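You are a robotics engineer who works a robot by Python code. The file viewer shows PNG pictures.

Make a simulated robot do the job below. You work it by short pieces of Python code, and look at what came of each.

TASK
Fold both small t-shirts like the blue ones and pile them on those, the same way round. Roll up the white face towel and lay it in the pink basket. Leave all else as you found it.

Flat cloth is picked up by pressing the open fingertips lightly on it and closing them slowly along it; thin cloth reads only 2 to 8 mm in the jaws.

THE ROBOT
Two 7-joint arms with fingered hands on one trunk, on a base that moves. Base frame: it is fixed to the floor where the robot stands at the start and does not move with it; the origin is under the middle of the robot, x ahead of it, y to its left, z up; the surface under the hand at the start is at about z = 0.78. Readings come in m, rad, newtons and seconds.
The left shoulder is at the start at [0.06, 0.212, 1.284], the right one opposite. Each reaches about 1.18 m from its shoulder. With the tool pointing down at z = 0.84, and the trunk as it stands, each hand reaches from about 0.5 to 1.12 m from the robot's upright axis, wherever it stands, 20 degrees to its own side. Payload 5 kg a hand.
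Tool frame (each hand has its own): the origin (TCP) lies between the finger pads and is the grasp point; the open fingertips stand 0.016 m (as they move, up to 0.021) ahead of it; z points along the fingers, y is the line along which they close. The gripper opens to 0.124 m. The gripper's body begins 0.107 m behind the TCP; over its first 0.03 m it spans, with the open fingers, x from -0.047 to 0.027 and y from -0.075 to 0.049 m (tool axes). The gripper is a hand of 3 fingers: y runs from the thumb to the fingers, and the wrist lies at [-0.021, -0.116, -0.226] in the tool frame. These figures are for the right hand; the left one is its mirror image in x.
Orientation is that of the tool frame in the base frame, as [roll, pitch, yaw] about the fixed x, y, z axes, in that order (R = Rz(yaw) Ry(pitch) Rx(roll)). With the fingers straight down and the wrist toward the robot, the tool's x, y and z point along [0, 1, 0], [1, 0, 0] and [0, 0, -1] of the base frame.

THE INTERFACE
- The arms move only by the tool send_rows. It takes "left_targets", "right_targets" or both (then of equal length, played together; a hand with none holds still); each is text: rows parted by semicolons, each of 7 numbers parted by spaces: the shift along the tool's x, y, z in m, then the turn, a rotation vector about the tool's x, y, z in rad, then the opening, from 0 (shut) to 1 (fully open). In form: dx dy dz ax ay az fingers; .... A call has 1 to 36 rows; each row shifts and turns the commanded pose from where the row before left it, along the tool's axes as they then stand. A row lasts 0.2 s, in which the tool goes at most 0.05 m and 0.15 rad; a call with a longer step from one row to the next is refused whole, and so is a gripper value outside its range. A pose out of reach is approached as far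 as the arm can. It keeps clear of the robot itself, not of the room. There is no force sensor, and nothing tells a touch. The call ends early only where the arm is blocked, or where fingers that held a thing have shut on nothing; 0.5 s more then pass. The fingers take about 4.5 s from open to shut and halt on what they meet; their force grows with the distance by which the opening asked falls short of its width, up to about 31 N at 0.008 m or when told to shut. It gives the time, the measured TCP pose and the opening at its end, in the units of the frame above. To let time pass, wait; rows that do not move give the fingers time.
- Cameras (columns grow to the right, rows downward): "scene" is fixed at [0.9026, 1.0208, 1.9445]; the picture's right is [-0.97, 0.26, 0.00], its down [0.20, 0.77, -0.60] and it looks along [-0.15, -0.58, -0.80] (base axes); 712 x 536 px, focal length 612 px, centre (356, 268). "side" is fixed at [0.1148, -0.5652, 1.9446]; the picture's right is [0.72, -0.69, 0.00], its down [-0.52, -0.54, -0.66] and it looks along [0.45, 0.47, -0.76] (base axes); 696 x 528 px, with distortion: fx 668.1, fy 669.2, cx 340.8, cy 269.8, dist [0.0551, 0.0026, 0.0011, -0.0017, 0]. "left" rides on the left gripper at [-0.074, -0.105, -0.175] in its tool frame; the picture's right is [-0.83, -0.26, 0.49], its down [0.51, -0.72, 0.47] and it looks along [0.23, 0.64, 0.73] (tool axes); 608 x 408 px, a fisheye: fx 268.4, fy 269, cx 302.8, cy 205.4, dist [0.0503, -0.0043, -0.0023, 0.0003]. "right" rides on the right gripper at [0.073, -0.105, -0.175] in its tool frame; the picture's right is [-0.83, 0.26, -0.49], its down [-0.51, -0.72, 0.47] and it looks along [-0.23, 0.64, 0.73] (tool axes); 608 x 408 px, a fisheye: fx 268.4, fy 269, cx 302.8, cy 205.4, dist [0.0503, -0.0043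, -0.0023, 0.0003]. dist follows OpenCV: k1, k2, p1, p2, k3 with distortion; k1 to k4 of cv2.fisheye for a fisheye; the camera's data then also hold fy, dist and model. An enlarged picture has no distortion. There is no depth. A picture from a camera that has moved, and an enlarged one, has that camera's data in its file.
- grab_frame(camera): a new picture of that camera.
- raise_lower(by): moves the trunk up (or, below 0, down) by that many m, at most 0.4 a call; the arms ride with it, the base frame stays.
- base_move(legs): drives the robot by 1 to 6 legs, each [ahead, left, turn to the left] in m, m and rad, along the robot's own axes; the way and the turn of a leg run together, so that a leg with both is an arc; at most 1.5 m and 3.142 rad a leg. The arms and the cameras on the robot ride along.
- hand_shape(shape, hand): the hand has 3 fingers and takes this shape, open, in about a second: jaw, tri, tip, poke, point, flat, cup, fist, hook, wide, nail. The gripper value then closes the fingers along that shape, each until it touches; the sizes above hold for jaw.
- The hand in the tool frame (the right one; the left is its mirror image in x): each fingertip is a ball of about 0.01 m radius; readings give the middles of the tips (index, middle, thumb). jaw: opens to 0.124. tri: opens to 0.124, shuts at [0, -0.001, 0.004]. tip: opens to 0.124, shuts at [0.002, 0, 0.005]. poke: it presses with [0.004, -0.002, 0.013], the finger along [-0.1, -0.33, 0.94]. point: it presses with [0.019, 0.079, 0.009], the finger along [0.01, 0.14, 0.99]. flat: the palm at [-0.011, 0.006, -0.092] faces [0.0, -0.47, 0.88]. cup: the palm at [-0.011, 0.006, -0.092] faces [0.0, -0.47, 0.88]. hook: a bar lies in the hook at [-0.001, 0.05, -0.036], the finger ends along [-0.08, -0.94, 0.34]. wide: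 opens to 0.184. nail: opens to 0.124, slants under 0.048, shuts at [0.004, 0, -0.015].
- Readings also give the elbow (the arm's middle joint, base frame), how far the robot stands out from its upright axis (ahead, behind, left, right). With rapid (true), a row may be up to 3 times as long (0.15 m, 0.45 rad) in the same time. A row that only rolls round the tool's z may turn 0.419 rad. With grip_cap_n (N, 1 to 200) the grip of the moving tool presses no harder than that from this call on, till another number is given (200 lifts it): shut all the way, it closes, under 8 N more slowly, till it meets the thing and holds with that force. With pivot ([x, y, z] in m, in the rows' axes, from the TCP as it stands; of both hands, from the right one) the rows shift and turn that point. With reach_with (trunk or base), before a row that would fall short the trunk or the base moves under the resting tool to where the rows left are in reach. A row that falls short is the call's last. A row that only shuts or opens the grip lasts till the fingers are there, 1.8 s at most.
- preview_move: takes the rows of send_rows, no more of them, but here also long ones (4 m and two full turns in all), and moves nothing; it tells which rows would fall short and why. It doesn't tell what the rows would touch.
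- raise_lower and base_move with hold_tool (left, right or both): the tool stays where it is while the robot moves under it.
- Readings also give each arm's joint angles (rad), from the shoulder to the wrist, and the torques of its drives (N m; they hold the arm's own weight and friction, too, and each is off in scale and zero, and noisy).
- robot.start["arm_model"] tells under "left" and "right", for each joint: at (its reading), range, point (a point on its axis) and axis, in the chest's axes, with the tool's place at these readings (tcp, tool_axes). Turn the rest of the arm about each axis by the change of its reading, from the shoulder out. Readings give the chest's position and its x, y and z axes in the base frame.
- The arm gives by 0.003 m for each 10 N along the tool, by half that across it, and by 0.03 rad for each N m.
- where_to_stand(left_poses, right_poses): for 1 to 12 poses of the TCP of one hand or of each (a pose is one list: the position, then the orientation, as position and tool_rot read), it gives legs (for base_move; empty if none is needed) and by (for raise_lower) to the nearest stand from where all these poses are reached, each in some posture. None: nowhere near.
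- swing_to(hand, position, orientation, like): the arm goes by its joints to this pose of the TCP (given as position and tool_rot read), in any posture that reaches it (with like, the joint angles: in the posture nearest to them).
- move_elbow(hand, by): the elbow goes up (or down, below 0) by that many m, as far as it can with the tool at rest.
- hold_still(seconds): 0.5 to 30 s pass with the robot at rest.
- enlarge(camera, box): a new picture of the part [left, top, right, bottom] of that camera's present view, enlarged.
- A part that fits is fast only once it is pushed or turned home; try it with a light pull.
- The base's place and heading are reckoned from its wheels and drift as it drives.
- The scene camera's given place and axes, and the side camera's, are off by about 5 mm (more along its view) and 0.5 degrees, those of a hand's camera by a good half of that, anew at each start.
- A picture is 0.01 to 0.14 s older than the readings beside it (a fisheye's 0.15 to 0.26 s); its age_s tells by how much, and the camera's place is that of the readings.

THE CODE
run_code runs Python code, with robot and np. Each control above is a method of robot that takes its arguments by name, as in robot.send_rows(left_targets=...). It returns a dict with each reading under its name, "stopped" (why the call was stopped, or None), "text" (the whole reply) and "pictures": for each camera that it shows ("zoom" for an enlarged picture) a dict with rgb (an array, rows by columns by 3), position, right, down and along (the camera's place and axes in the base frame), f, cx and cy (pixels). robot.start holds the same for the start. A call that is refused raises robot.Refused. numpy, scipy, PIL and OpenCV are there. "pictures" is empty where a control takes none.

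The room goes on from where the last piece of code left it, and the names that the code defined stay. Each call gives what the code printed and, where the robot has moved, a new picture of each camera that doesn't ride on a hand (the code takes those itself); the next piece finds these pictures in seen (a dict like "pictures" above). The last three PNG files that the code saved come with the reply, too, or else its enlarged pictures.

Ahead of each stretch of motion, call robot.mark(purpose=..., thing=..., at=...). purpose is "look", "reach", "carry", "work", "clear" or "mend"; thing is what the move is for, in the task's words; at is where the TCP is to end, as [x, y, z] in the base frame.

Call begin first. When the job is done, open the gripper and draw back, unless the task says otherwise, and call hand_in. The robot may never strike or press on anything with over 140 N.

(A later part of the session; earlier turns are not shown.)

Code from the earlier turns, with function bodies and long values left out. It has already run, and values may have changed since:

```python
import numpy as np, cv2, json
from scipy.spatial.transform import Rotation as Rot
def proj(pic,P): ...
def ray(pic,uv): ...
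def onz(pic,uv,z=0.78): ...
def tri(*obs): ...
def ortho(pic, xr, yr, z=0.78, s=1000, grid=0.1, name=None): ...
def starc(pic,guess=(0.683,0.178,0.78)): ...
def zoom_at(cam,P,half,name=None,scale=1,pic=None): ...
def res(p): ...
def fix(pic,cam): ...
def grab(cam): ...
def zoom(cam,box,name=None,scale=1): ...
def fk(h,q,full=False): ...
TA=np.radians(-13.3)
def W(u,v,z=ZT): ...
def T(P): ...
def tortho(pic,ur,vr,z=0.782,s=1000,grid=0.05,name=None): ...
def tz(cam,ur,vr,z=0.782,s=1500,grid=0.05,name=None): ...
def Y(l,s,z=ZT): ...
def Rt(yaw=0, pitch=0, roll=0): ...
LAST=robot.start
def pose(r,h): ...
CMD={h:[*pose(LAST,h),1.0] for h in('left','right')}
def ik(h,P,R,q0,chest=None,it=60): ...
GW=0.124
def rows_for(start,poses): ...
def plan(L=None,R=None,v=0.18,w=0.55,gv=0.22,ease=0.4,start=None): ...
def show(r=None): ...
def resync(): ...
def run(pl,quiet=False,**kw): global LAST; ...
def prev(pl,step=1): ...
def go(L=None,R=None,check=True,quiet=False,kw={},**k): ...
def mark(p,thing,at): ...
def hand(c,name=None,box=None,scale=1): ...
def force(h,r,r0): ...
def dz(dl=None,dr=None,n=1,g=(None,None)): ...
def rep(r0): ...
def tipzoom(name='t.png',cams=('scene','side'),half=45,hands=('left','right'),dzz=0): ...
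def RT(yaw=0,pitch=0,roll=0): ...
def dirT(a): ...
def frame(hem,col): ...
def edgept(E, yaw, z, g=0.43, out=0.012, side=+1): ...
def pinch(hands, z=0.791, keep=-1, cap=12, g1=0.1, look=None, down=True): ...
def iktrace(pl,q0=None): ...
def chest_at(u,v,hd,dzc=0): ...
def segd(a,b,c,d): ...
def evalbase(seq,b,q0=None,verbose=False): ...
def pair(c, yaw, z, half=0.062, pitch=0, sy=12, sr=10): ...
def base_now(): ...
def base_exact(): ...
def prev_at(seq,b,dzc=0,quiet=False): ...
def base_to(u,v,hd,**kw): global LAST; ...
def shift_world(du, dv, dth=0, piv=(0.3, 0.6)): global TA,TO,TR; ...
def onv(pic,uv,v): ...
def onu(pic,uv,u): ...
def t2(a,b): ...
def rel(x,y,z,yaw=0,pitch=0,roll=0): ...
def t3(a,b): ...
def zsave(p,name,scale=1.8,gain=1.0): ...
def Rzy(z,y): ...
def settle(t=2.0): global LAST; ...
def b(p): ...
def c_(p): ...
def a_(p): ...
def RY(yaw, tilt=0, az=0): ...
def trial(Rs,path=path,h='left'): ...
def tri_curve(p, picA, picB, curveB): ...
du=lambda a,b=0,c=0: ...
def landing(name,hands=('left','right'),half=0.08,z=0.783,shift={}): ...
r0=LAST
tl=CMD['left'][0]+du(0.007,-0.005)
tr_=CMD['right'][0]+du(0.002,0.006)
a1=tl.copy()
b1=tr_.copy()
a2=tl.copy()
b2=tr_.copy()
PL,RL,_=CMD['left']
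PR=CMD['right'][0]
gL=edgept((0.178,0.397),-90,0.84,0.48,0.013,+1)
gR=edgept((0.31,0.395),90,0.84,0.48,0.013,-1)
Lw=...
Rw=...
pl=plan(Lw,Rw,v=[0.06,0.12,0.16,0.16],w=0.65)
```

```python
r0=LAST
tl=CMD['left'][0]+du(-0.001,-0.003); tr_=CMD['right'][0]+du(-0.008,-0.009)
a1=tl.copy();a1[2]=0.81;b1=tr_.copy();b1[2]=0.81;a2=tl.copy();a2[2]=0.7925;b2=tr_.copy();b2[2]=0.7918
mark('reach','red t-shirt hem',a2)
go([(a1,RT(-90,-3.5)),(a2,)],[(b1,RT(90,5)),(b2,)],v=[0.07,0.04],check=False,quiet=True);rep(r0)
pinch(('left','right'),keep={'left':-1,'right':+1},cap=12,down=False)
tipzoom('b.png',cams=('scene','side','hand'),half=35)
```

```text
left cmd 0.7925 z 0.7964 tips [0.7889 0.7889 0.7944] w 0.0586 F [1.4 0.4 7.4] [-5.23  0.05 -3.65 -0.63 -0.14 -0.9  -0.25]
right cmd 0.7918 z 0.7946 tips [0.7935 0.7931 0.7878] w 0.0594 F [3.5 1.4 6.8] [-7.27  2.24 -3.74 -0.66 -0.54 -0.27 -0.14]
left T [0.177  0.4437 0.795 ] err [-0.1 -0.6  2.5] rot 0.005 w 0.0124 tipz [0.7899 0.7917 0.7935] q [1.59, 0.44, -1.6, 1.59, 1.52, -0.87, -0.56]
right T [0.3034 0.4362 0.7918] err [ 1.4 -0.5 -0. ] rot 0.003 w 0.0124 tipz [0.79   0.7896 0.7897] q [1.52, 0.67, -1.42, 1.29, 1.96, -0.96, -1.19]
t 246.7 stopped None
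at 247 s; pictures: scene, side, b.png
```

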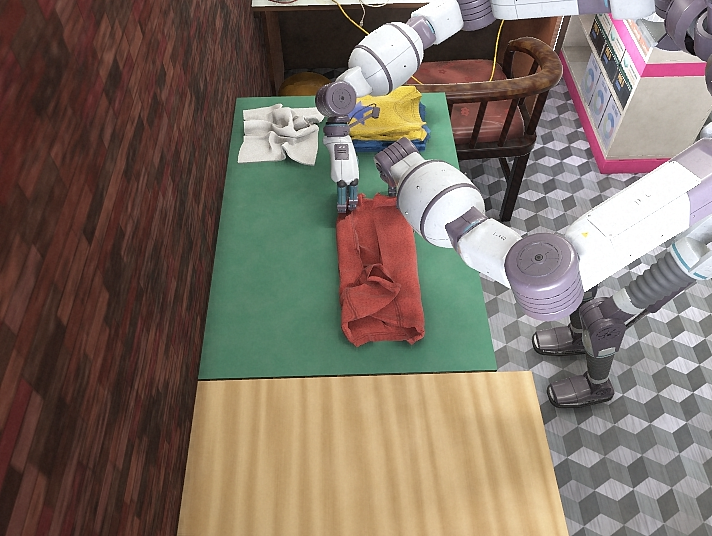

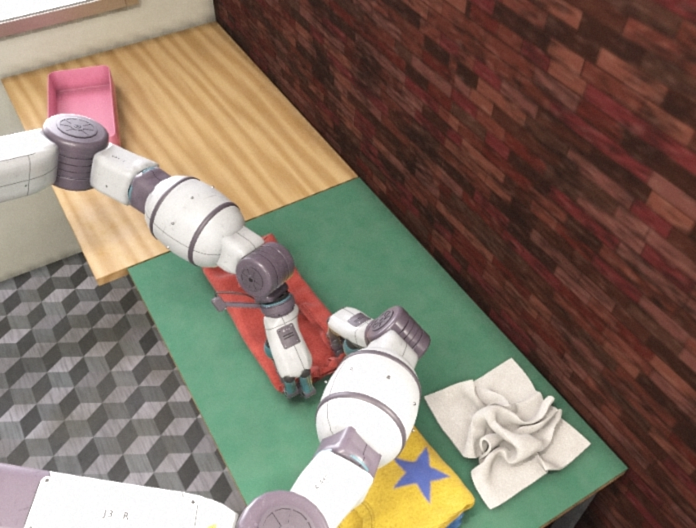

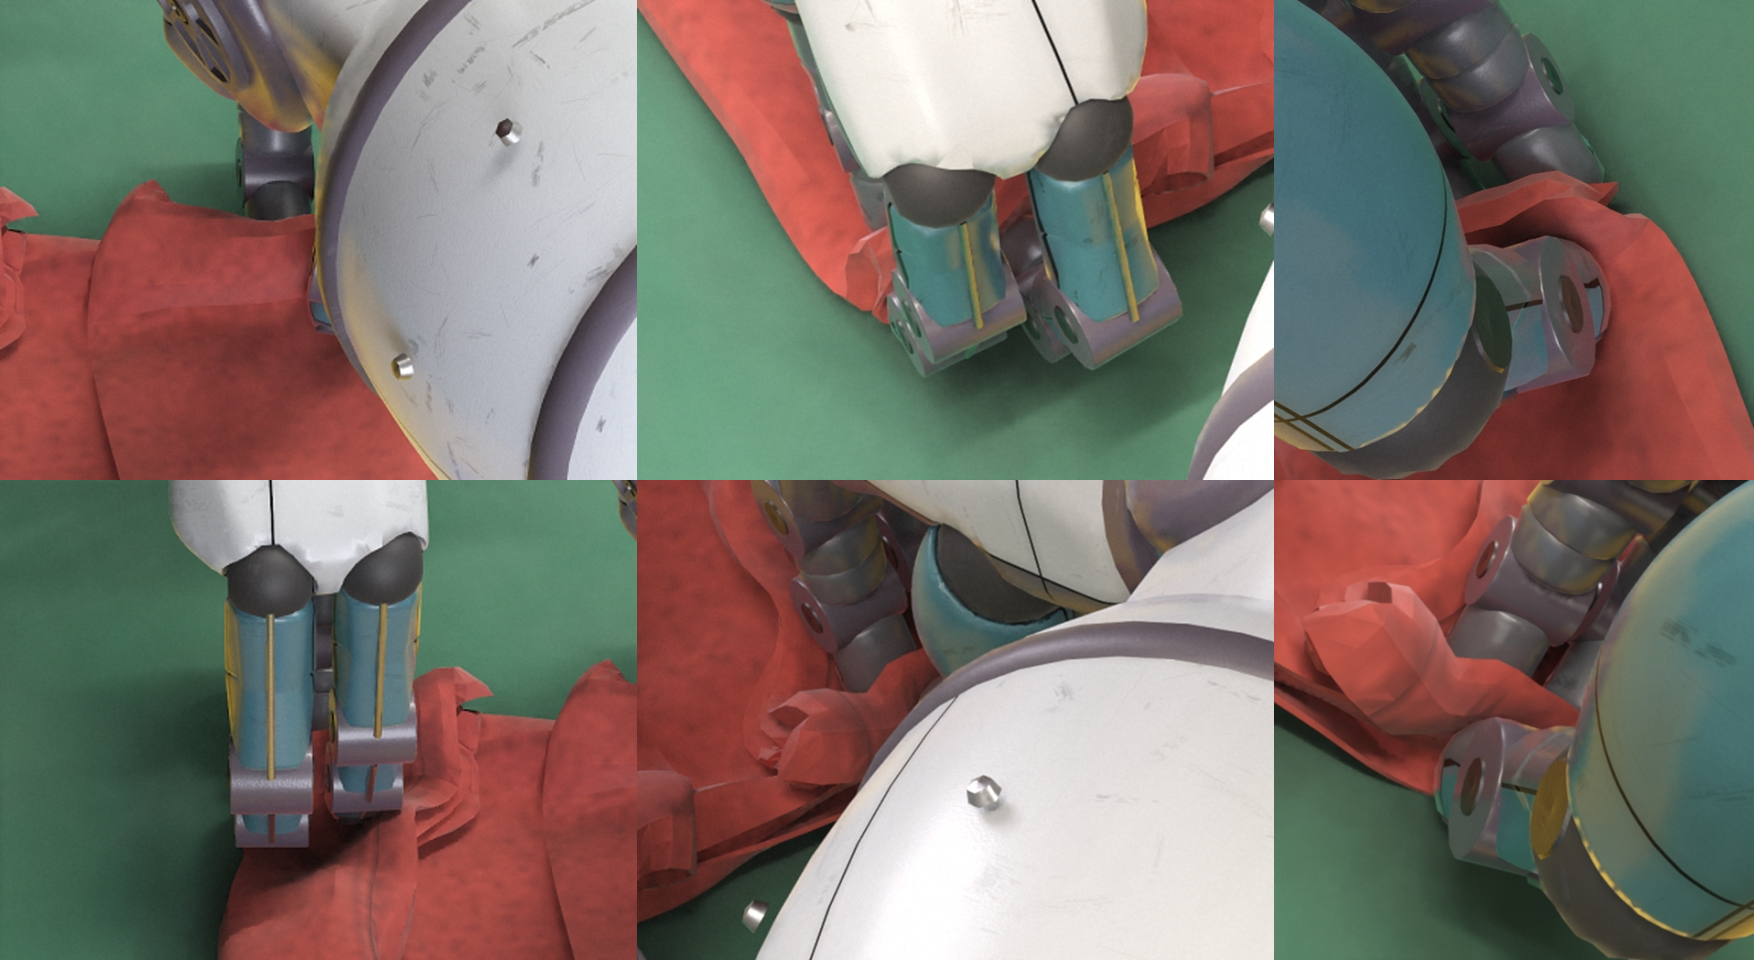

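```python
arc=[(0.452,0.83),(0.49,0.895),(0.555,0.943),(0.625,0.957),(0.695,0.94),(0.75,0.895),(0.78,0.85),(0.792,0.826)]
Lw=[(W(0.177-0.002*i/7,v+0.003*(1-i/7),z),RT(-90,-3.5-4.5*i/7)) for i,(v,z) in enumerate(arc)]
Rw=[(W(0.302-0.001*i/7,v-0.004,z),RT(90,5+3*i/7)) for i,(v,z) in enumerate(arc)]
pl=plan(Lw,Rw,v=0.14); tr0=iktrace(pl)
print(min(segd(a[1][3],a[1][5],b_[1][3],b_[1][5]) for a,b_ in zip(tr0['left'],tr0['right'])))
if prev(pl):
    mark('work','red t-shirt',Lw[-1][0])
    run(pl)
    pa=tz('scene',(0.05,0.45),(0.5,0.95),0.80,1900,name='a.png'); pb=tz('side',(0.05,0.45),(0.5,0.95),0.80,1900,name='b.png')
```

```text
left [ 1.6   0.96 -1.52  1.67  1.78 -1.04 -1.05] maxerr 0.0000 elbow [0.36 0.74 1.18] wrist [0.64 0.42 1.07]
right [ 1.6   0.14 -1.49  1.04  1.82 -0.81 -0.88] maxerr 0.0001 elbow [ 0.37 -0.1   1.11] wrist [0.71 0.16 1.03]
0.26713951120705587
20 rows; every row is in reach
left T [0.1745 0.7917 0.827 ] err [-0.6 -0.1  1. ] rot 0.005 w 0.0076 tipz [0.8203 0.8216 0.826 ] q [1.59, 0.96, -1.52, 1.68, 1.77, -1.04, -1.05]
right T [0.3019 0.7884 0.8246] err [ 0.9  0.1 -1.4] rot 0.007 w 0.0081 tipz [0.8224 0.8228 0.8216] q [1.6, 0.13, -1.5, 1.04, 1.82, -0.81, -0.88]
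t 251.2 stopped None
at 252 s; pictures: scene, side, a.png, b.png
```

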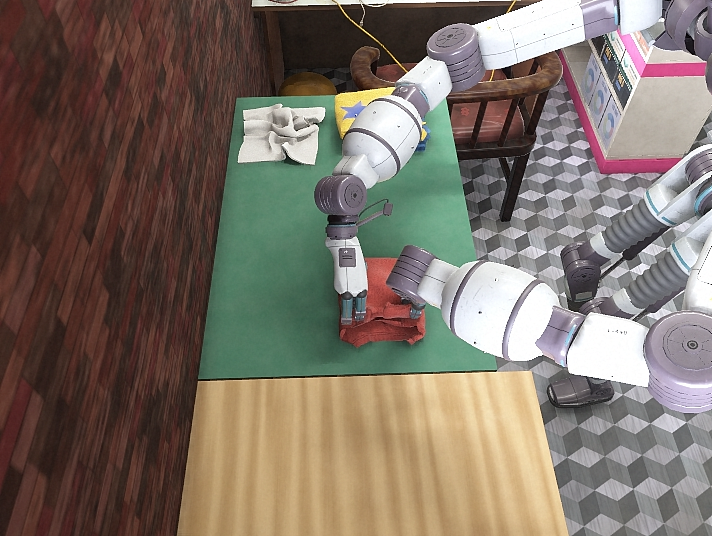

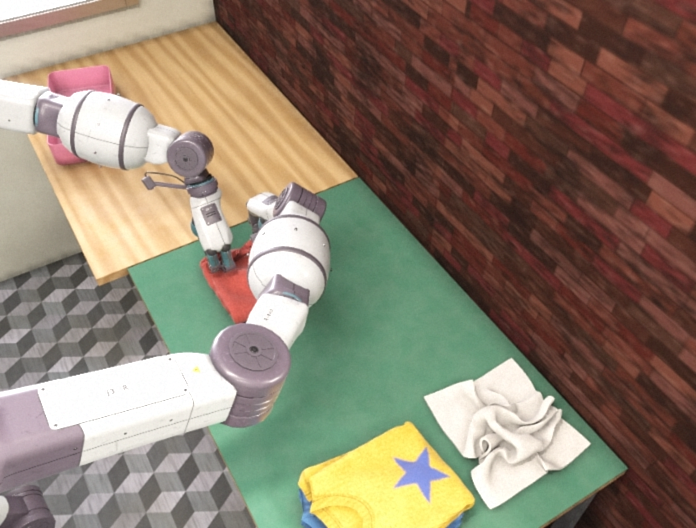

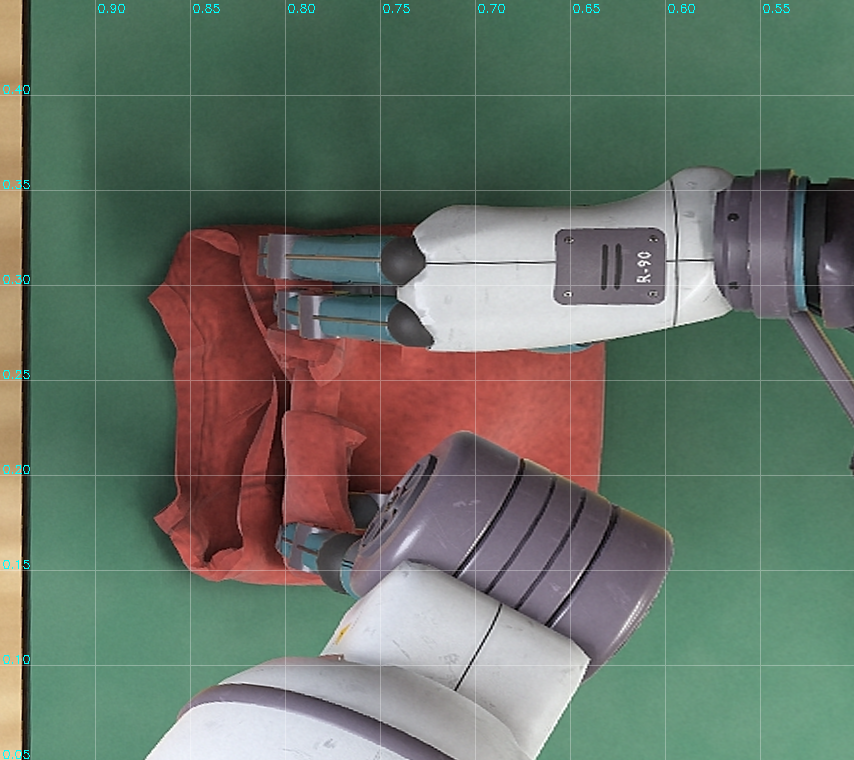

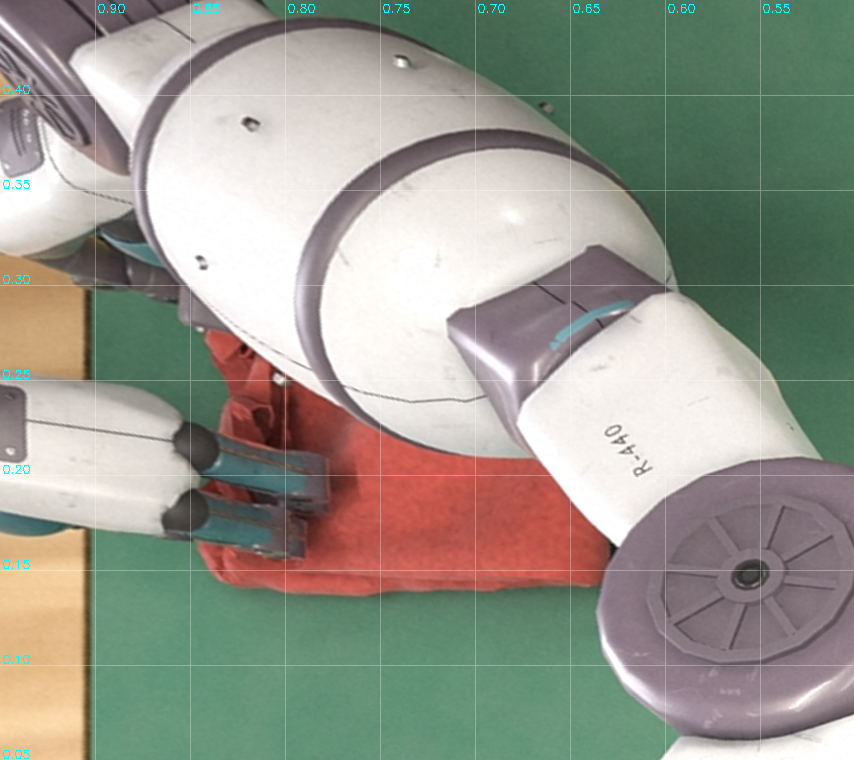

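```python
def transfer_seq(c=(0.237,0.652),yaw=90):
    S=[pair(c,yaw,0.86,half=0.061,pitch=9),pair(c,yaw,0.7955,half=0.061,pitch=9),pair((c[0],c[1]+0.017),yaw,0.795,half=0.061,pitch=17),
       pair((c[0],c[1]+0.05),yaw,0.92,half=0.061,pitch=12),pair((c[0],c[1]+0.11),yaw,1.06,half=0.061,pitch=8),
       pair((0.20,0.58),65,1.11,half=0.061,pitch=5),pair((0.15,0.36),30,1.115,half=0.061,pitch=5),pair((0.105,0.152),0,1.105,half=0.061,pitch=5),
       pair((0.052,0.152),0,1.07,half=0.061,pitch=5),pair((0.155,0.15),0,1.02,half=0.061,pitch=-5),pair((0.26,0.149),0,0.915,half=0.061,pitch=-22),pair((0.283,0.149),0,0.865,half=0.061,pitch=-30)]
    return {'left':[s_[0] for s_ in S],'right':[s_[1] for s_ in S]}
seq=transfer_seq()
q0={h:LAST[h+'_joint angles'] for h in('left','right')}
# way from the present poses to the first one
pre={'left':[(W(0.175,0.80,0.89),RT(-60,0)),(W(0.16,0.74,0.90),RT(0,0)),(W(0.17,0.68,0.88),RT(45,5))],'right':[(W(0.30,0.80,0.89),RT(90,5)),(W(0.32,0.74,0.90),RT(95,5)),(W(0.31,0.68,0.88),RT(100,5))]}
full={h:pre[h]+seq[h] for h in seq}
p0,h0=base_exact();print(T(p0),np.degrees(h0-TA))
for bb in [(-0.47,0.521,2.7),(-0.485,0.45,3),(-0.5,0.42,3),(-0.5,0.38,3),(-0.47,0.40,3)]:
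    print(bb,evalbase(full,bb,q0))
    try: prev_at(full,bb)
    except Exception as e: print(e)
```

```text
[-0.47065298  0.52071714  0.        ] 2.6912557249901345
(-0.47, 0.521, 2.7) (np.float64(0.0002), np.float64(0.05), np.float64(0.176))
(-0.47, 0.521, 2.7) every row is in reach
(-0.485, 0.45, 3) (np.float64(0.0002), np.float64(0.05), np.float64(0.168))
(-0.485, 0.45, 3) every row is in reach
(-0.5, 0.42, 3) (np.float64(0.0002), np.float64(0.05), np.float64(0.15))
(-0.5, 0.42, 3) every row is in reach
(-0.5, 0.38, 3) (np.float64(0.0202), np.float64(0.05), np.float64(0.14))
(-0.5, 0.38, 3) right hand would fall short: row 5, 6, 8 (row 5: the arm is stretched; short by 0.011 m and 0.0 rad; another posture of the arm reaches the last pose; with reach_with the robot looks for a place from which the rows are in reach)
(-0.47, 0.4, 3) (np.float64(0.0002), np.float64(0.05), np.float64(0.178))
(-0.47, 0.4, 3) every row is in reach
at 255 s; pictures: scene, side
```

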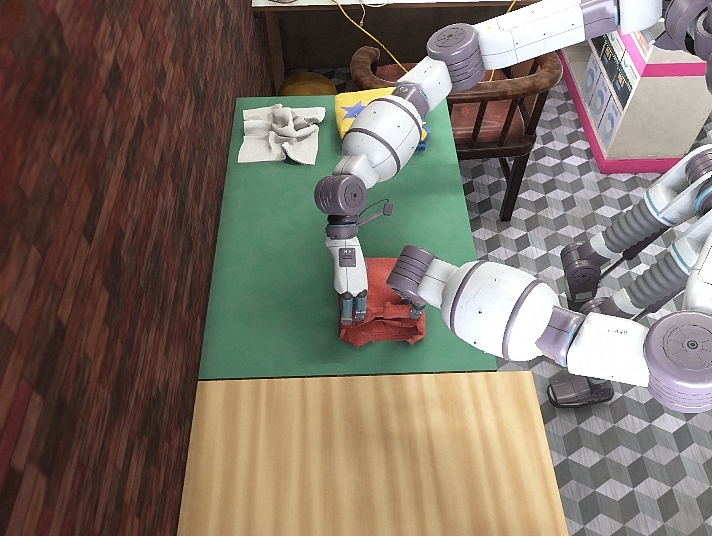

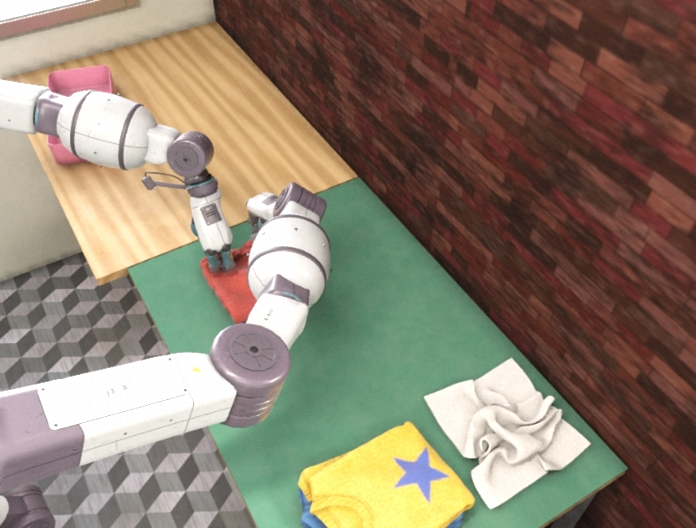

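```python
print(evalbase(full,(-0.47,0.521,2.7),q0,verbose=True))
print(evalbase(full,(-0.485,0.45,3),q0,verbose=True))
```

```text
left 0 [ 1.61  1.13 -1.49  1.87  1.65 -0.79 -0.49] 0.0001 elbowT [-0.22  1.16  1.2 ]
left 1 [ 1.54  1.03 -1.44  2.18  0.64 -1.23  1.23] 0.0002 elbowT [-0.19  1.14  1.17]
left 2 [ 1.44  0.66 -1.39  2.07  0.45 -1.95  1.94] 0.0000 elbowT [-0.09  1.02  1.09]
left 3 [ 1.85  0.43 -1.92  1.88  0.96 -1.96  2.85] 0.0000 elbowT [0.02 0.93 1.22]
left 4 [ 1.7   0.43 -1.88  1.8   0.83 -1.95  2.82] 0.0001 elbowT [0.   0.92 1.15]
left 5 [ 1.8   0.35 -2.05  1.76  0.92 -1.96  2.88] 0.0000 elbowT [0.02 0.89 1.19]
left 6 [ 2.01  0.5  -2.    1.97  1.05 -1.95  2.83] 0.0000 elbowT [0.01 0.96 1.28]
left 7 [ 2.23  0.7  -1.92  2.09  1.17 -1.95  2.67] 0.0000 elbowT [-0.06  1.03  1.37]
left 8 [ 2.19  0.54 -1.71  2.19  1.14 -1.94  2.48] 0.0000 elbowT [-0.01  0.97  1.37]
left 9 [ 1.97  0.29 -1.47  2.15  0.89 -1.88  2.02] 0.0000 elbowT [0.04 0.86 1.29]
left 10 [ 1.86  0.01 -1.42  1.89  0.78 -1.6   1.57] 0.0000 elbowT [0.06 0.73 1.24]
left 11 [ 1.82 -0.01 -1.47  1.99  0.72 -1.66  1.68] 0.0000 elbowT [0.05 0.72 1.22]
left 12 [ 1.77  0.02 -1.45  1.7   0.86 -1.44  1.46] 0.0000 elbowT [0.05 0.73 1.19]
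left 13 [ 1.68 -0.08 -1.42  1.15  1.13 -1.27  1.07] 0.0001 elbowT [0.04 0.68 1.15]
left 14 [ 1.64 -0.18 -1.4   0.85  1.25 -1.26  0.87] 0.0000 elbowT [0.03 0.64 1.14]
right 0 [ 1.71  0.13 -1.52  1.1   1.8  -0.87 -0.75] 0.0001 elbowT [0.06 0.31 1.16]
right 1 [ 1.7   0.2  -1.47  1.08  1.88 -0.98 -0.93] 0.0001 elbowT [0.06 0.28 1.16]
right 2 [ 1.67  0.29 -1.45  1.14  1.92 -1.04 -1.06] 0.0000 elbowT [0.05 0.23 1.15]
right 3 [ 1.62  0.28 -1.41  1.02  2.05 -1.19 -1.18] 0.0002 elbowT [0.05 0.24 1.13]
right 4 [ 1.56  0.23 -1.42  0.91  2.04 -1.17 -1.28] 0.0001 elbowT [0.04 0.26 1.1 ]
right 5 [ 1.5   0.23 -1.34  0.88  2.11 -1.16 -1.39] 0.0000 elbowT [0.03 0.26 1.08]
right 6 [ 1.67  0.23 -1.38  1.03  2.08 -1.18 -1.12] 0.0000 elbowT [0.06 0.26 1.15]
right 7 [ 1.86  0.12 -1.39  0.99  2.09 -1.27 -0.93] 0.0000 elbowT [0.08 0.31 1.23]
right 8 [ 1.94  0.67 -1.44  1.62  1.96 -1.04 -0.4 ] 0.0000 elbowT [0.01 0.06 1.27]
right 9 [ 2.01  1.27 -1.52  2.06  1.69 -0.9   0.12] 0.0000 elbowT [-0.2  -0.13  1.29]
right 10 [ 2.02  1.73 -1.54  2.18  1.53 -0.9   0.35] 0.0001 elbowT [-0.42 -0.17  1.28]
right 11 [ 1.98  1.85 -1.59  2.28  1.49 -0.82  0.34] 0.0000 elbowT [-0.48 -0.16  1.28]
right 12 [ 1.94  1.56 -1.62  1.98  1.55 -0.91  0.33] 0.0000 elbowT [-0.33 -0.16  1.28]
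right 13 [ 1.86  1.18 -1.69  1.48  1.74 -1.04  0.17] 0.0000 elbowT [-0.17 -0.11  1.25]
right 14 [ 1.8   1.04 -1.71  1.25  1.83 -1.13  0.09] 0.0001 elbowT [-0.11 -0.07  1.23]
(np.float64(0.0002), np.float64(0.05), np.float64(0.176))
left 0 [ 1.59  1.17 -1.44  1.75  1.79 -0.84 -0.7 ] 0.0000 elbowT [-0.25  1.1   1.21]
left 1 [ 1.56  1.13 -1.46  2.12  0.71 -1.1   1.12] 0.0000 elbowT [-0.24  1.09  1.19]
left 2 [ 1.47  0.8  -1.41  2.06  0.48 -1.83  1.89] 0.0001 elbowT [-0.13  1.    1.12]
left 3 [ 1.78  0.58 -1.83  1.9   0.83 -1.96  2.7 ] 0.0000 elbowT [-0.04  0.92  1.19]
left 4 [ 1.62  0.57 -1.76  1.83  0.68 -1.94  2.66] 0.0001 elbowT [-0.06  0.91  1.13]
left 5 [ 1.74  0.5  -1.97  1.79  0.76 -1.96  2.74] 0.0002 elbowT [-0.03  0.89  1.17]
left 6 [ 1.94  0.66 -1.92  1.98  0.9  -1.96  2.67] 0.0000 elbowT [-0.05  0.95  1.26]
left 7 [ 2.15  0.84 -1.84  2.07  1.04 -1.96  2.49] 0.0000 elbowT [-0.11  1.02  1.34]
left 8 [ 2.11  0.7  -1.63  2.22  1.04 -1.94  2.32] 0.0000 elbowT [-0.07  0.97  1.33]
left 9 [ 1.89  0.44 -1.39  2.21  0.84 -1.87  1.89] 0.0000 elbowT [0.   0.86 1.25]
left 10 [ 1.8   0.15 -1.35  1.99  0.76 -1.62  1.49] 0.0000 elbowT [0.03 0.72 1.21]
left 11 [ 1.76  0.13 -1.41  2.1   0.7  -1.67  1.59] 0.0000 elbowT [0.03 0.72 1.19]
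left 12 [ 1.71  0.15 -1.38  1.79  0.84 -1.46  1.38] 0.0000 elbowT [0.03 0.73 1.17]
left 13 [ 1.65  0.04 -1.36  1.25  1.11 -1.3   1.02] 0.0001 elbowT [0.02 0.67 1.14]
left 14 [ 1.61 -0.05 -1.35  0.97  1.23 -1.29  0.84] 0.0000 elbowT [0.01 0.63 1.12]
right 0 [ 1.71 -0.05 -1.5   0.85  1.83 -0.89 -0.82] 0.0000 elbowT [0.04 0.33 1.16]
right 1 [ 1.71  0.02 -1.45  0.86  1.89 -1.   -0.98] 0.0001 elbowT [0.05 0.29 1.16]
right 2 [ 1.67  0.13 -1.44  0.96  1.91 -1.05 -1.08] 0.0001 elbowT [0.05 0.24 1.15]
right 3 [ 1.63  0.12 -1.39  0.83  2.03 -1.2  -1.2 ] 0.0002 elbowT [0.04 0.24 1.13]
right 4 [ 1.57  0.06 -1.39  0.7   2.03 -1.19 -1.31] 0.0001 elbowT [0.03 0.27 1.1 ]
right 5 [ 1.53  0.05 -1.32  0.66  2.09 -1.18 -1.43] 0.0000 elbowT [0.02 0.27 1.08]
right 6 [ 1.68  0.06 -1.36  0.82  2.06 -1.2  -1.16] 0.0000 elbowT [0.05 0.27 1.15]
right 7 [ 1.87 -0.06 -1.36  0.73  2.07 -1.3  -1.  ] 0.0000 elbowT [0.06 0.33 1.24]
right 8 [ 1.94  0.54 -1.45  1.53  1.92 -1.03 -0.35] 0.0000 elbowT [0.03 0.05 1.27]
right 9 [ 2.04  1.14 -1.56  2.05  1.59 -0.88  0.29] 0.0000 elbowT [-0.16 -0.17  1.3 ]
right 10 [ 2.06  1.63 -1.58  2.25  1.38 -0.92  0.58] 0.0001 elbowT [-0.38 -0.24  1.28]
right 11 [ 2.02  1.74 -1.63  2.36  1.31 -0.86  0.6 ] 0.0001 elbowT [-0.44 -0.24  1.28]
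right 12 [ 1.98  1.46 -1.67  2.04  1.43 -0.91  0.53] 0.0000 elbowT [-0.3  -0.23  1.28]
right 13 [ 1.89  1.11 -1.73  1.53  1.7  -1.02  0.31] 0.0000 elbowT [-0.15 -0.16  1.26]
right 14 [ 1.83  0.97 -1.75  1.29  1.81 -1.09  0.21] 0.0001 elbowT [-0.1  -0.12  1.24]
(np.float64(0.0002), np.float64(0.05), np.float64(0.168))
at 255 s; pictures: none, as the robot has not moved
```

```python
def pair2(c,yaw,z,pitch=0,half=0.061,syl=26,syr=10,sr=10):
    n=np.array([-np.sin(np.radians(yaw)),np.cos(np.radians(yaw))]);c=np.array(c)
    Rp=Rot.from_euler('z',yaw+np.degrees(TA),degrees=True).as_matrix()@Rot.from_euler('y',-pitch,degrees=True).as_matrix()
    return (W(*(c+half*n),z),Rp@Rt(-syl,0,sr)),(W(*(c-half*n),z),Rp@Rt(syr,0,-sr))
def tipsof(h,P,R,g):
    sx=1 if h=='right' else -1;y=0.0105+g*GW/2
    return np.array([T(P+R@np.array(t)) for t in[(0.0085*sx,y,0.005),(-0.0155*sx,y,0.005),(0,-y,0.0035)]])
def transfer_seq(c=(0.237,0.652),yaw=90):
    S=[pair2(c,yaw,0.86,9),pair2(c,yaw,0.7955,9),pair2((c[0],c[1]+0.017),yaw,0.795,15),
       pair2((c[0],c[1]+0.05),yaw,0.92,10),pair2((c[0],c[1]+0.11),85,1.06,5),
       pair2((0.21,0.58),58,1.11,5),pair2((0.16,0.36),26,1.115,5),pair2((0.105,0.152),0,1.105,5),
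       pair2((0.052,0.152),0,1.07,5),pair2((0.155,0.15),0,1.02,-5),pair2((0.26,0.149),0,0.915,-22),pair2((0.283,0.149),0,0.865,-30)]
    return {'left':[s_[0] for s_ in S],'right':[s_[1] for s_ in S]}
seq=transfer_seq();full={h:pre[h]+seq[h] for h in seq}
print(evalbase({'left':full['left']},(-0.47,0.521,2.7),q0,verbose=True),evalbase(full,(-0.47,0.521,2.7),q0))
prev_at(full,(-0.47,0.521,2.7))
for h in seq: print(h,tipsof(h,*seq[h][1],0.42).round(4),tipsof(h,*seq[h][2],0.1).round(4))
(a,b_)=pair((0.237,0.652),90,0.7955,half=0.061,pitch=9);print(tipsof('left',*a,0.42).round(4))
```

```text
left 0 [ 1.61  1.13 -1.49  1.87  1.65 -0.79 -0.49] 0.0001 elbowT [-0.22  1.16  1.2 ]
left 1 [ 1.54  1.03 -1.44  2.18  0.64 -1.23  1.23] 0.0002 elbowT [-0.19  1.14  1.17]
left 2 [ 1.44  0.66 -1.39  2.07  0.45 -1.95  1.94] 0.0000 elbowT [-0.09  1.02  1.09]
left 3 [ 1.73  0.52 -1.79  1.96  0.73 -1.96  2.55] 0.0001 elbowT [-0.01  0.96  1.17]
left 4 [ 1.57  0.51 -1.73  1.88  0.57 -1.94  2.5 ] 0.0001 elbowT [-0.03  0.96  1.11]
left 5 [ 1.67  0.48 -1.87  1.86  0.64 -1.96  2.55] 0.0000 elbowT [-0.01  0.94  1.14]
left 6 [ 1.86  0.63 -1.81  2.06  0.8  -1.96  2.51] 0.0000 elbowT [-0.03  1.01  1.23]
left 7 [ 1.94  0.87 -1.56  2.19  0.89 -1.94  2.22] 0.0000 elbowT [-0.1   1.09  1.27]
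left 8 [ 1.91  0.67 -1.42  2.25  0.88 -1.9   1.96] 0.0000 elbowT [-0.04  1.02  1.27]
left 9 [ 1.83  0.37 -1.34  2.15  0.81 -1.72  1.61] 0.0000 elbowT [0.03 0.9  1.23]
left 10 [ 1.83  0.05 -1.38  1.89  0.83 -1.46  1.31] 0.0000 elbowT [0.06 0.75 1.22]
left 11 [ 1.79  0.04 -1.43  1.99  0.76 -1.51  1.41] 0.0000 elbowT [0.05 0.74 1.2 ]
left 12 [ 1.74  0.06 -1.41  1.68  0.93 -1.31  1.18] 0.0000 elbowT [0.05 0.75 1.18]
left 13 [ 1.66 -0.06 -1.38  1.11  1.25 -1.18  0.77] 0.0002 elbowT [0.04 0.69 1.14]
left 14 [ 1.62 -0.17 -1.35  0.79  1.38 -1.2   0.56] 0.0000 elbowT [0.02 0.64 1.13]
(np.float64(0.0002), np.float64(0.05), 9) (np.float64(0.0002), np.float64(0.05), np.float64(0.208))
(-0.47, 0.521, 2.7) every row is in reach
left [[0.2003 0.681  0.7966]
 [0.1791 0.6919 0.7941]
 [0.1605 0.6198 0.7869]] [[0.1916 0.6805 0.7945]
 [0.1704 0.6916 0.7932]
 [0.1692 0.6551 0.7877]]
right [[0.2826 0.6865 0.7975]
 [0.3058 0.6912 0.794 ]
 [0.3037 0.6169 0.7864]] [[0.286  0.6842 0.7955]
 [0.3093 0.6893 0.7925]
 [0.3003 0.6539 0.7874]]
[[0.1926 0.6859 0.7974]
 [0.1695 0.6914 0.794 ]
 [0.169  0.6171 0.7865]]
at 255 s; pictures: scene, side
```

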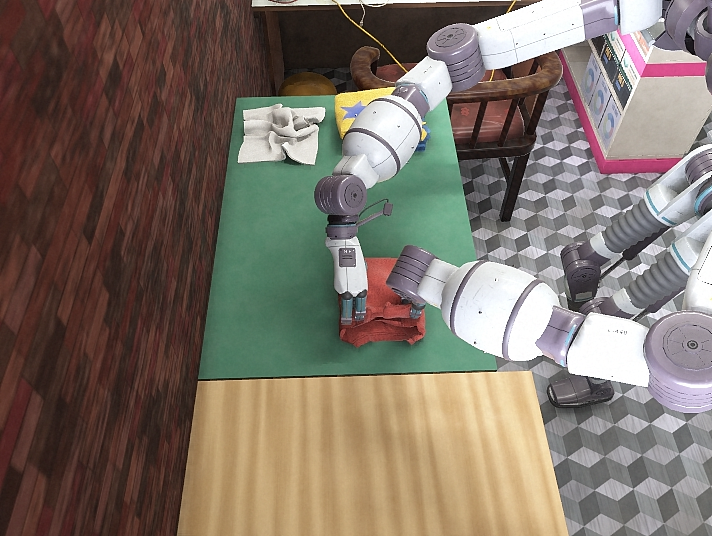

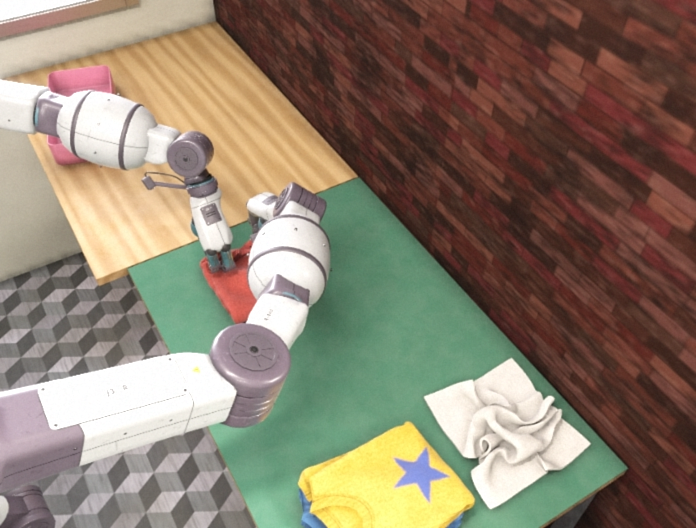

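```python
PL,RL,_=CMD['left'];PR,RR,_=CMD['right']
mark('clear','red t-shirt',PL+du(0,0.045,0.05))
go([(PL+du(0,0.017,0.0),None,0.28)],[(PR+du(0,0.017,0.0),None,0.28)],gv=0.25,ease=0.01,check=False,quiet=True)
SYL=22
g0=pair2((0.239,0.652),90,0.85,9,syl=SYL)
Lw=[(PL+du(0,0.047,0.001),None,0.3),(W(0.168,0.835,0.88),RT(-70,0),0.36),(W(0.155,0.765,0.905),RT(-5,3,6),0.42),(W(0.168,0.68,0.885),RT(48,7,10),0.42),(g0[0][0],g0[0][1],0.42)]
Rw=[(PR+du(0,0.047,0.001),None,0.3),(W(0.308,0.83,0.88),RT(92,8,-3),0.36),(W(0.325,0.76,0.905),RT(97,9,-8),0.42),(W(0.312,0.68,0.885),g0[1][1],0.42),(g0[1][0],g0[1][1],0.42)]
pl=plan(Lw,Rw,v=[0.06,0.12,0.16,0.16,0.12],w=0.7); iktrace(pl)
if prev(pl):
    mark('reach','red t-shirt folded edge',g0[0][0])
    run(pl)
    pa=tz('scene',(0.05,0.45),(0.5,0.95),0.80,1900,name='a.png')
    landing('c.png',z=0.79)
```

```text
left [ 1.74  0.49 -1.82  1.92  0.77 -1.96  2.63] maxerr 0.0001 elbow [0.46 0.54 1.18] wrist [0.45 0.11 1.05]
right [ 1.58  0.28 -1.38  1.01  2.01 -1.18 -1.16] maxerr 0.0002 elbow [ 0.35 -0.17  1.12] wrist [0.74 0.03 1.05]
25 rows; every row is in reach
left T [0.1785 0.651  0.85  ] err [ 0.2 -1.1  0. ] rot 0.001 w 0.0516 tipz [0.851  0.849  0.8424] q [1.66, 0.51, -1.73, 1.92, 0.7, -2.01, 2.57]
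right T [0.3003 0.6525 0.848 ] err [ 0.4  0.5 -2. ] rot 0.006 w 0.0508 tipz [0.8504 0.8467 0.8395] q [1.59, 0.28, -1.39, 1.01, 2.02, -1.16, -1.16]
t 263.4 stopped None
at 263 s; pictures: scene, side, a.png, tmp.png, c.png
```

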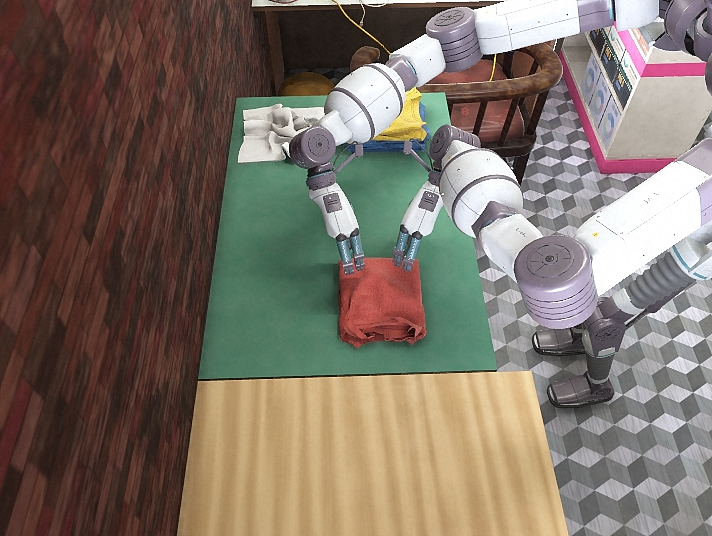

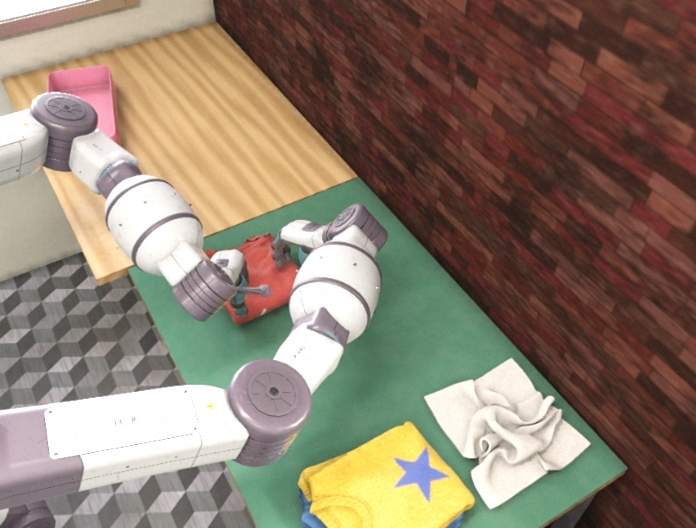

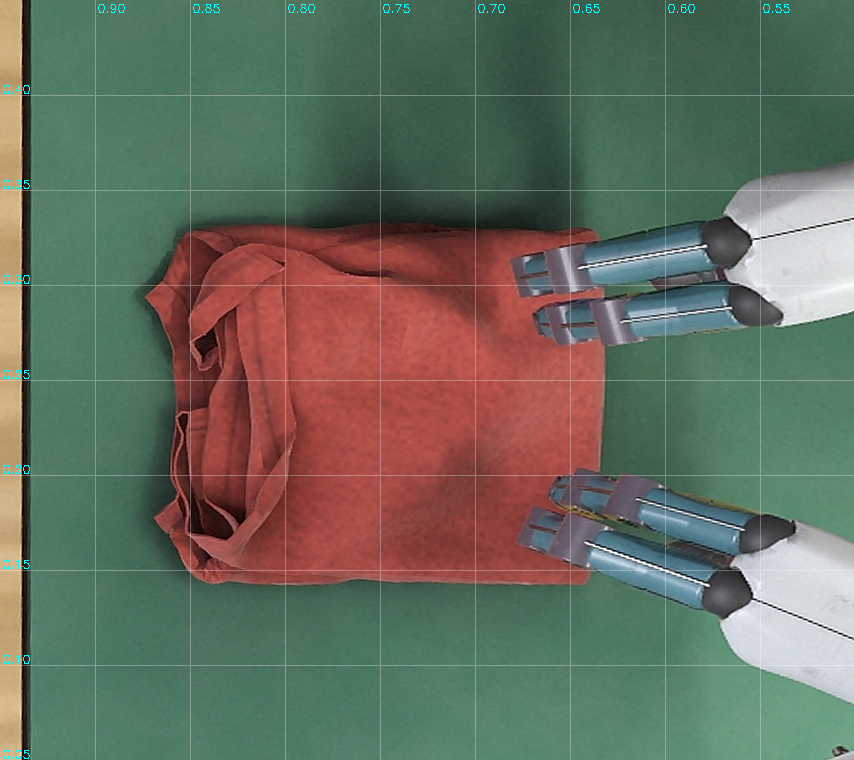

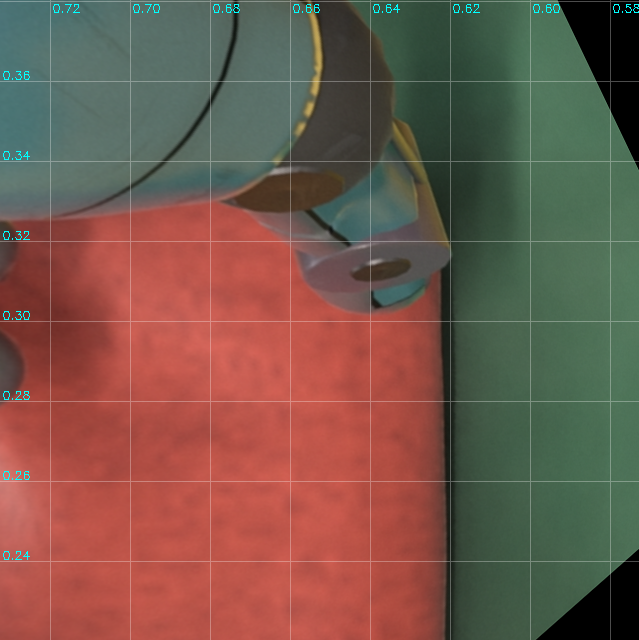

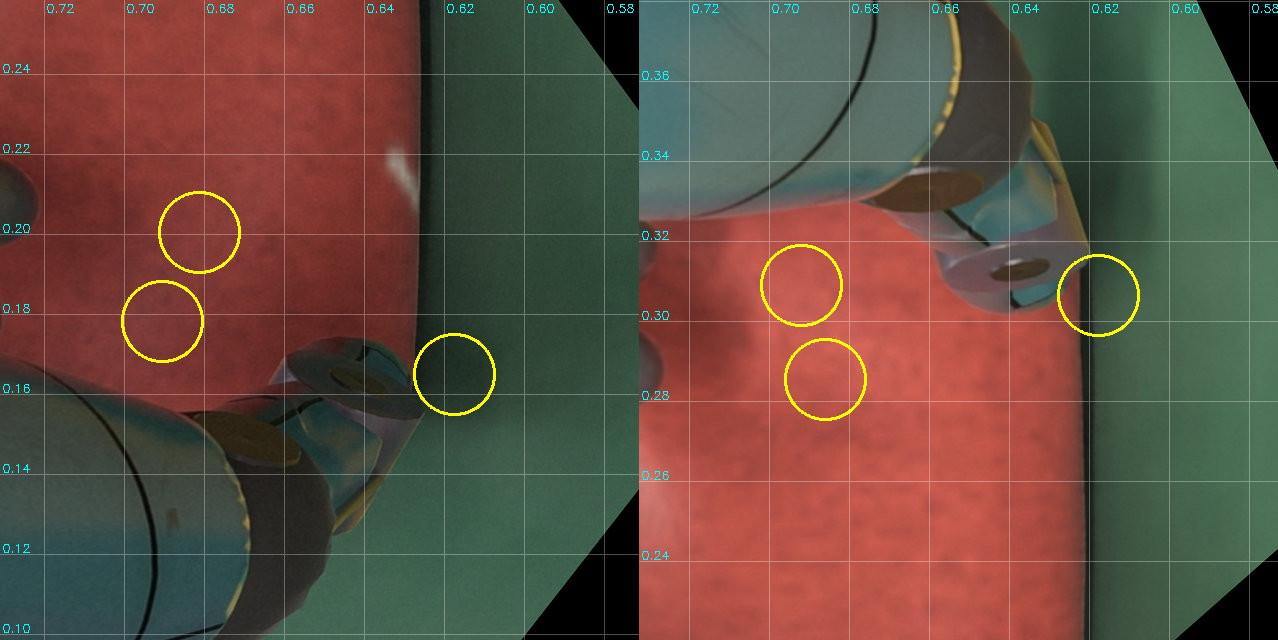

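```python
r0=LAST
gA=pair2((0.239,0.652),90,0.7955,9,syl=SYL)
PLg=gA[0][0]+du(0.001,-0.004,-0.001);PRg=gA[1][0]+du(-0.001,-0.009,0.0)
go([(PLg+du(0,0,0.02),gA[0][1]),(PLg,)],[(PRg+du(0,0,0.02),gA[1][1]),(PRg,)],v=[0.07,0.04],check=True,quiet=True);rep(r0)
gB=pair2((0.239,0.652),90,0.7945,15,syl=SYL)
def hdir(R): d=R[:,1].copy();d[2]=0;return d/np.linalg.norm(d)
PLh=PLg+0.017*hdir(gA[0][1])+du(0,0,-0.001);PRh=PRg+0.017*hdir(gA[1][1])+du(0,0,-0.001)
ok=go([(PLh,gB[0][1],0.12)],[(PRh,gB[1][1],0.12)],gv=0.16,ease=0.01,check=True,quiet=True,kw=dict(grip_cap_n=14))
if ok:
    run({h:[(CMD[h][0],CMD[h][1],0.0)] for h in('left','right')},grip_cap_n=14)
tipzoom('b.png',cams=('scene','hand'),half=35)
```

```text
8 rows; every row is in reach
left cmd 0.7945 z 0.7993 tips [0.8002 0.7982 0.7909] w 0.051 F [ 2.8 -0.9  9.8] [-7.49  0.75 -4.14  0.15  1.38  1.1  -0.2 ]
right cmd 0.7955 z 0.7974 tips [0.7998 0.7962 0.7889] w 0.0513 F [4.3 0.6 6.6] [-6.94  1.32 -3.94  0.3  -1.13 -0.36 -0.13]
10 rows; every row is in reach
left T [0.1854 0.6618 0.7972] err [-0.5 -1.9  3.7] rot 0.006 w 0.0154 tipz [0.7971 0.7962 0.7938] q [1.62, 0.45, -1.82, 1.81, 0.62, -2.0, 2.56]
right T [0.2972 0.6595 0.796 ] err [ 1.1 -0.5  1.5] rot 0.002 w 0.0157 tipz [0.7963 0.7944 0.7923] q [1.5, 0.25, -1.34, 0.92, 2.07, -1.14, -1.32]
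t 268.8 stopped None
at 269 s; pictures: scene, side, b.png
```

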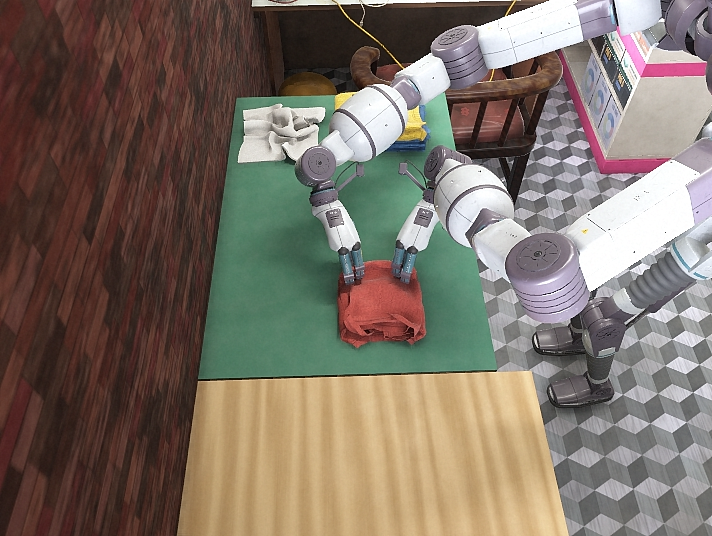

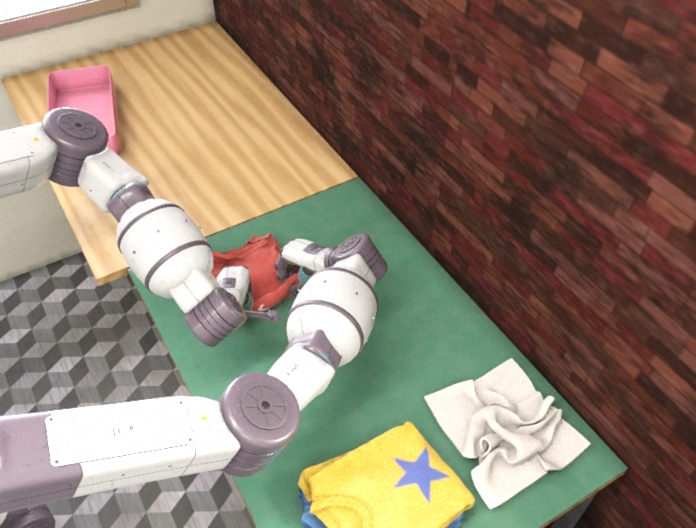

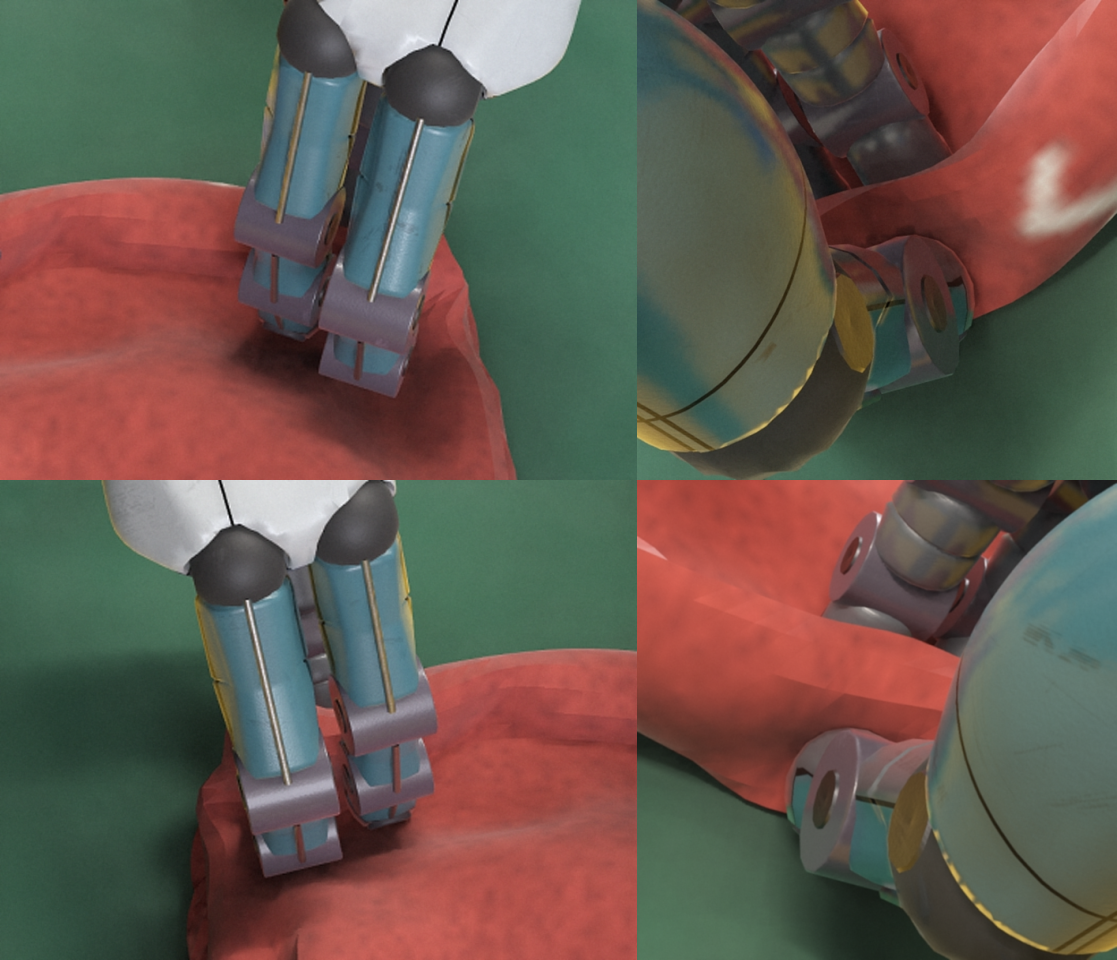

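```python
def make_rigid(yaw0,pitch0):
    M=(CMD['left'][0]+CMD['right'][0])/2
    def Rp(yaw,pitch): return Rot.from_euler('z',yaw+np.degrees(TA),degrees=True).as_matrix()@Rot.from_euler('y',-pitch,degrees=True).as_matrix()
    R0=Rp(yaw0,pitch0);loc={h:(R0.T@(CMD[h][0]-M),R0.T@CMD[h][1]) for h in CMD}
    def f(u,v,z,yaw,pitch):
        R=Rp(yaw,pitch);return tuple((W(u,v,z)+R@loc[h][0],R@loc[h][1]) for h in('left','right'))
    return f
RG_=make_rigid(90,15)
wp=[(0.241,0.678,0.85,90,13),(0.241,0.715,0.93,88,10),(0.24,0.755,1.02,85,6),(0.235,0.73,1.09,78,5),(0.21,0.58,1.115,56,5),(0.16,0.35,1.12,24,5),(0.10,0.148,1.11,0,5)]
S_=[RG_(*w_) for w_ in wp]
pl=plan([s_[0] for s_ in S_],[s_[1] for s_ in S_],v=[0.08,0.12,0.14,0.14,0.17,0.17,0.15],w=0.5); iktrace(pl)
if prev(pl):
    mark('carry','red t-shirt',W(0.28,0.149,0.865))
    run(pl); settle(1.0)
    zc=zoom('scene',[300,0,500,190]); zsave(zc,'a.png',1.7,1.1)
    zs=zoom('side',[250,280,560,528]); zsave(zs,'b.png',1.7,1.0)
    hand('left','c.png')
```

```text
left [ 1.91  0.03 -1.45  1.87  0.85 -1.45  1.44] maxerr 0.0001 elbow [0.48 0.32 1.26] wrist [ 0.32 -0.09  1.32]
right [ 2.01  1.75 -1.52  2.2   1.5  -0.91  0.41] maxerr 0.0001 elbow [-0.2  -0.45  1.28] wrist [ 0.23 -0.37  1.32]
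36 rows; every row is in reach
left T [0.1015 0.2025 1.1108] err [-0.6 -0.6  1.6] rot 0.007 w 0.007 tipz [1.1082 1.1058 1.1073] q [2.12, 0.04, -1.62, 1.87, 0.98, -1.27, 1.58]
right T [0.0983 0.0936 1.1094] err [ 0.3  0.8 -1.4] rot 0.007 w 0.0111 tipz [1.1076 1.1045 1.1058] q [1.99, 1.75, -1.51, 2.2, 1.49, -0.9, 0.41]
t 276.9 stopped None
at 279 s; pictures: scene, side, a.png, b.png, c.png
```

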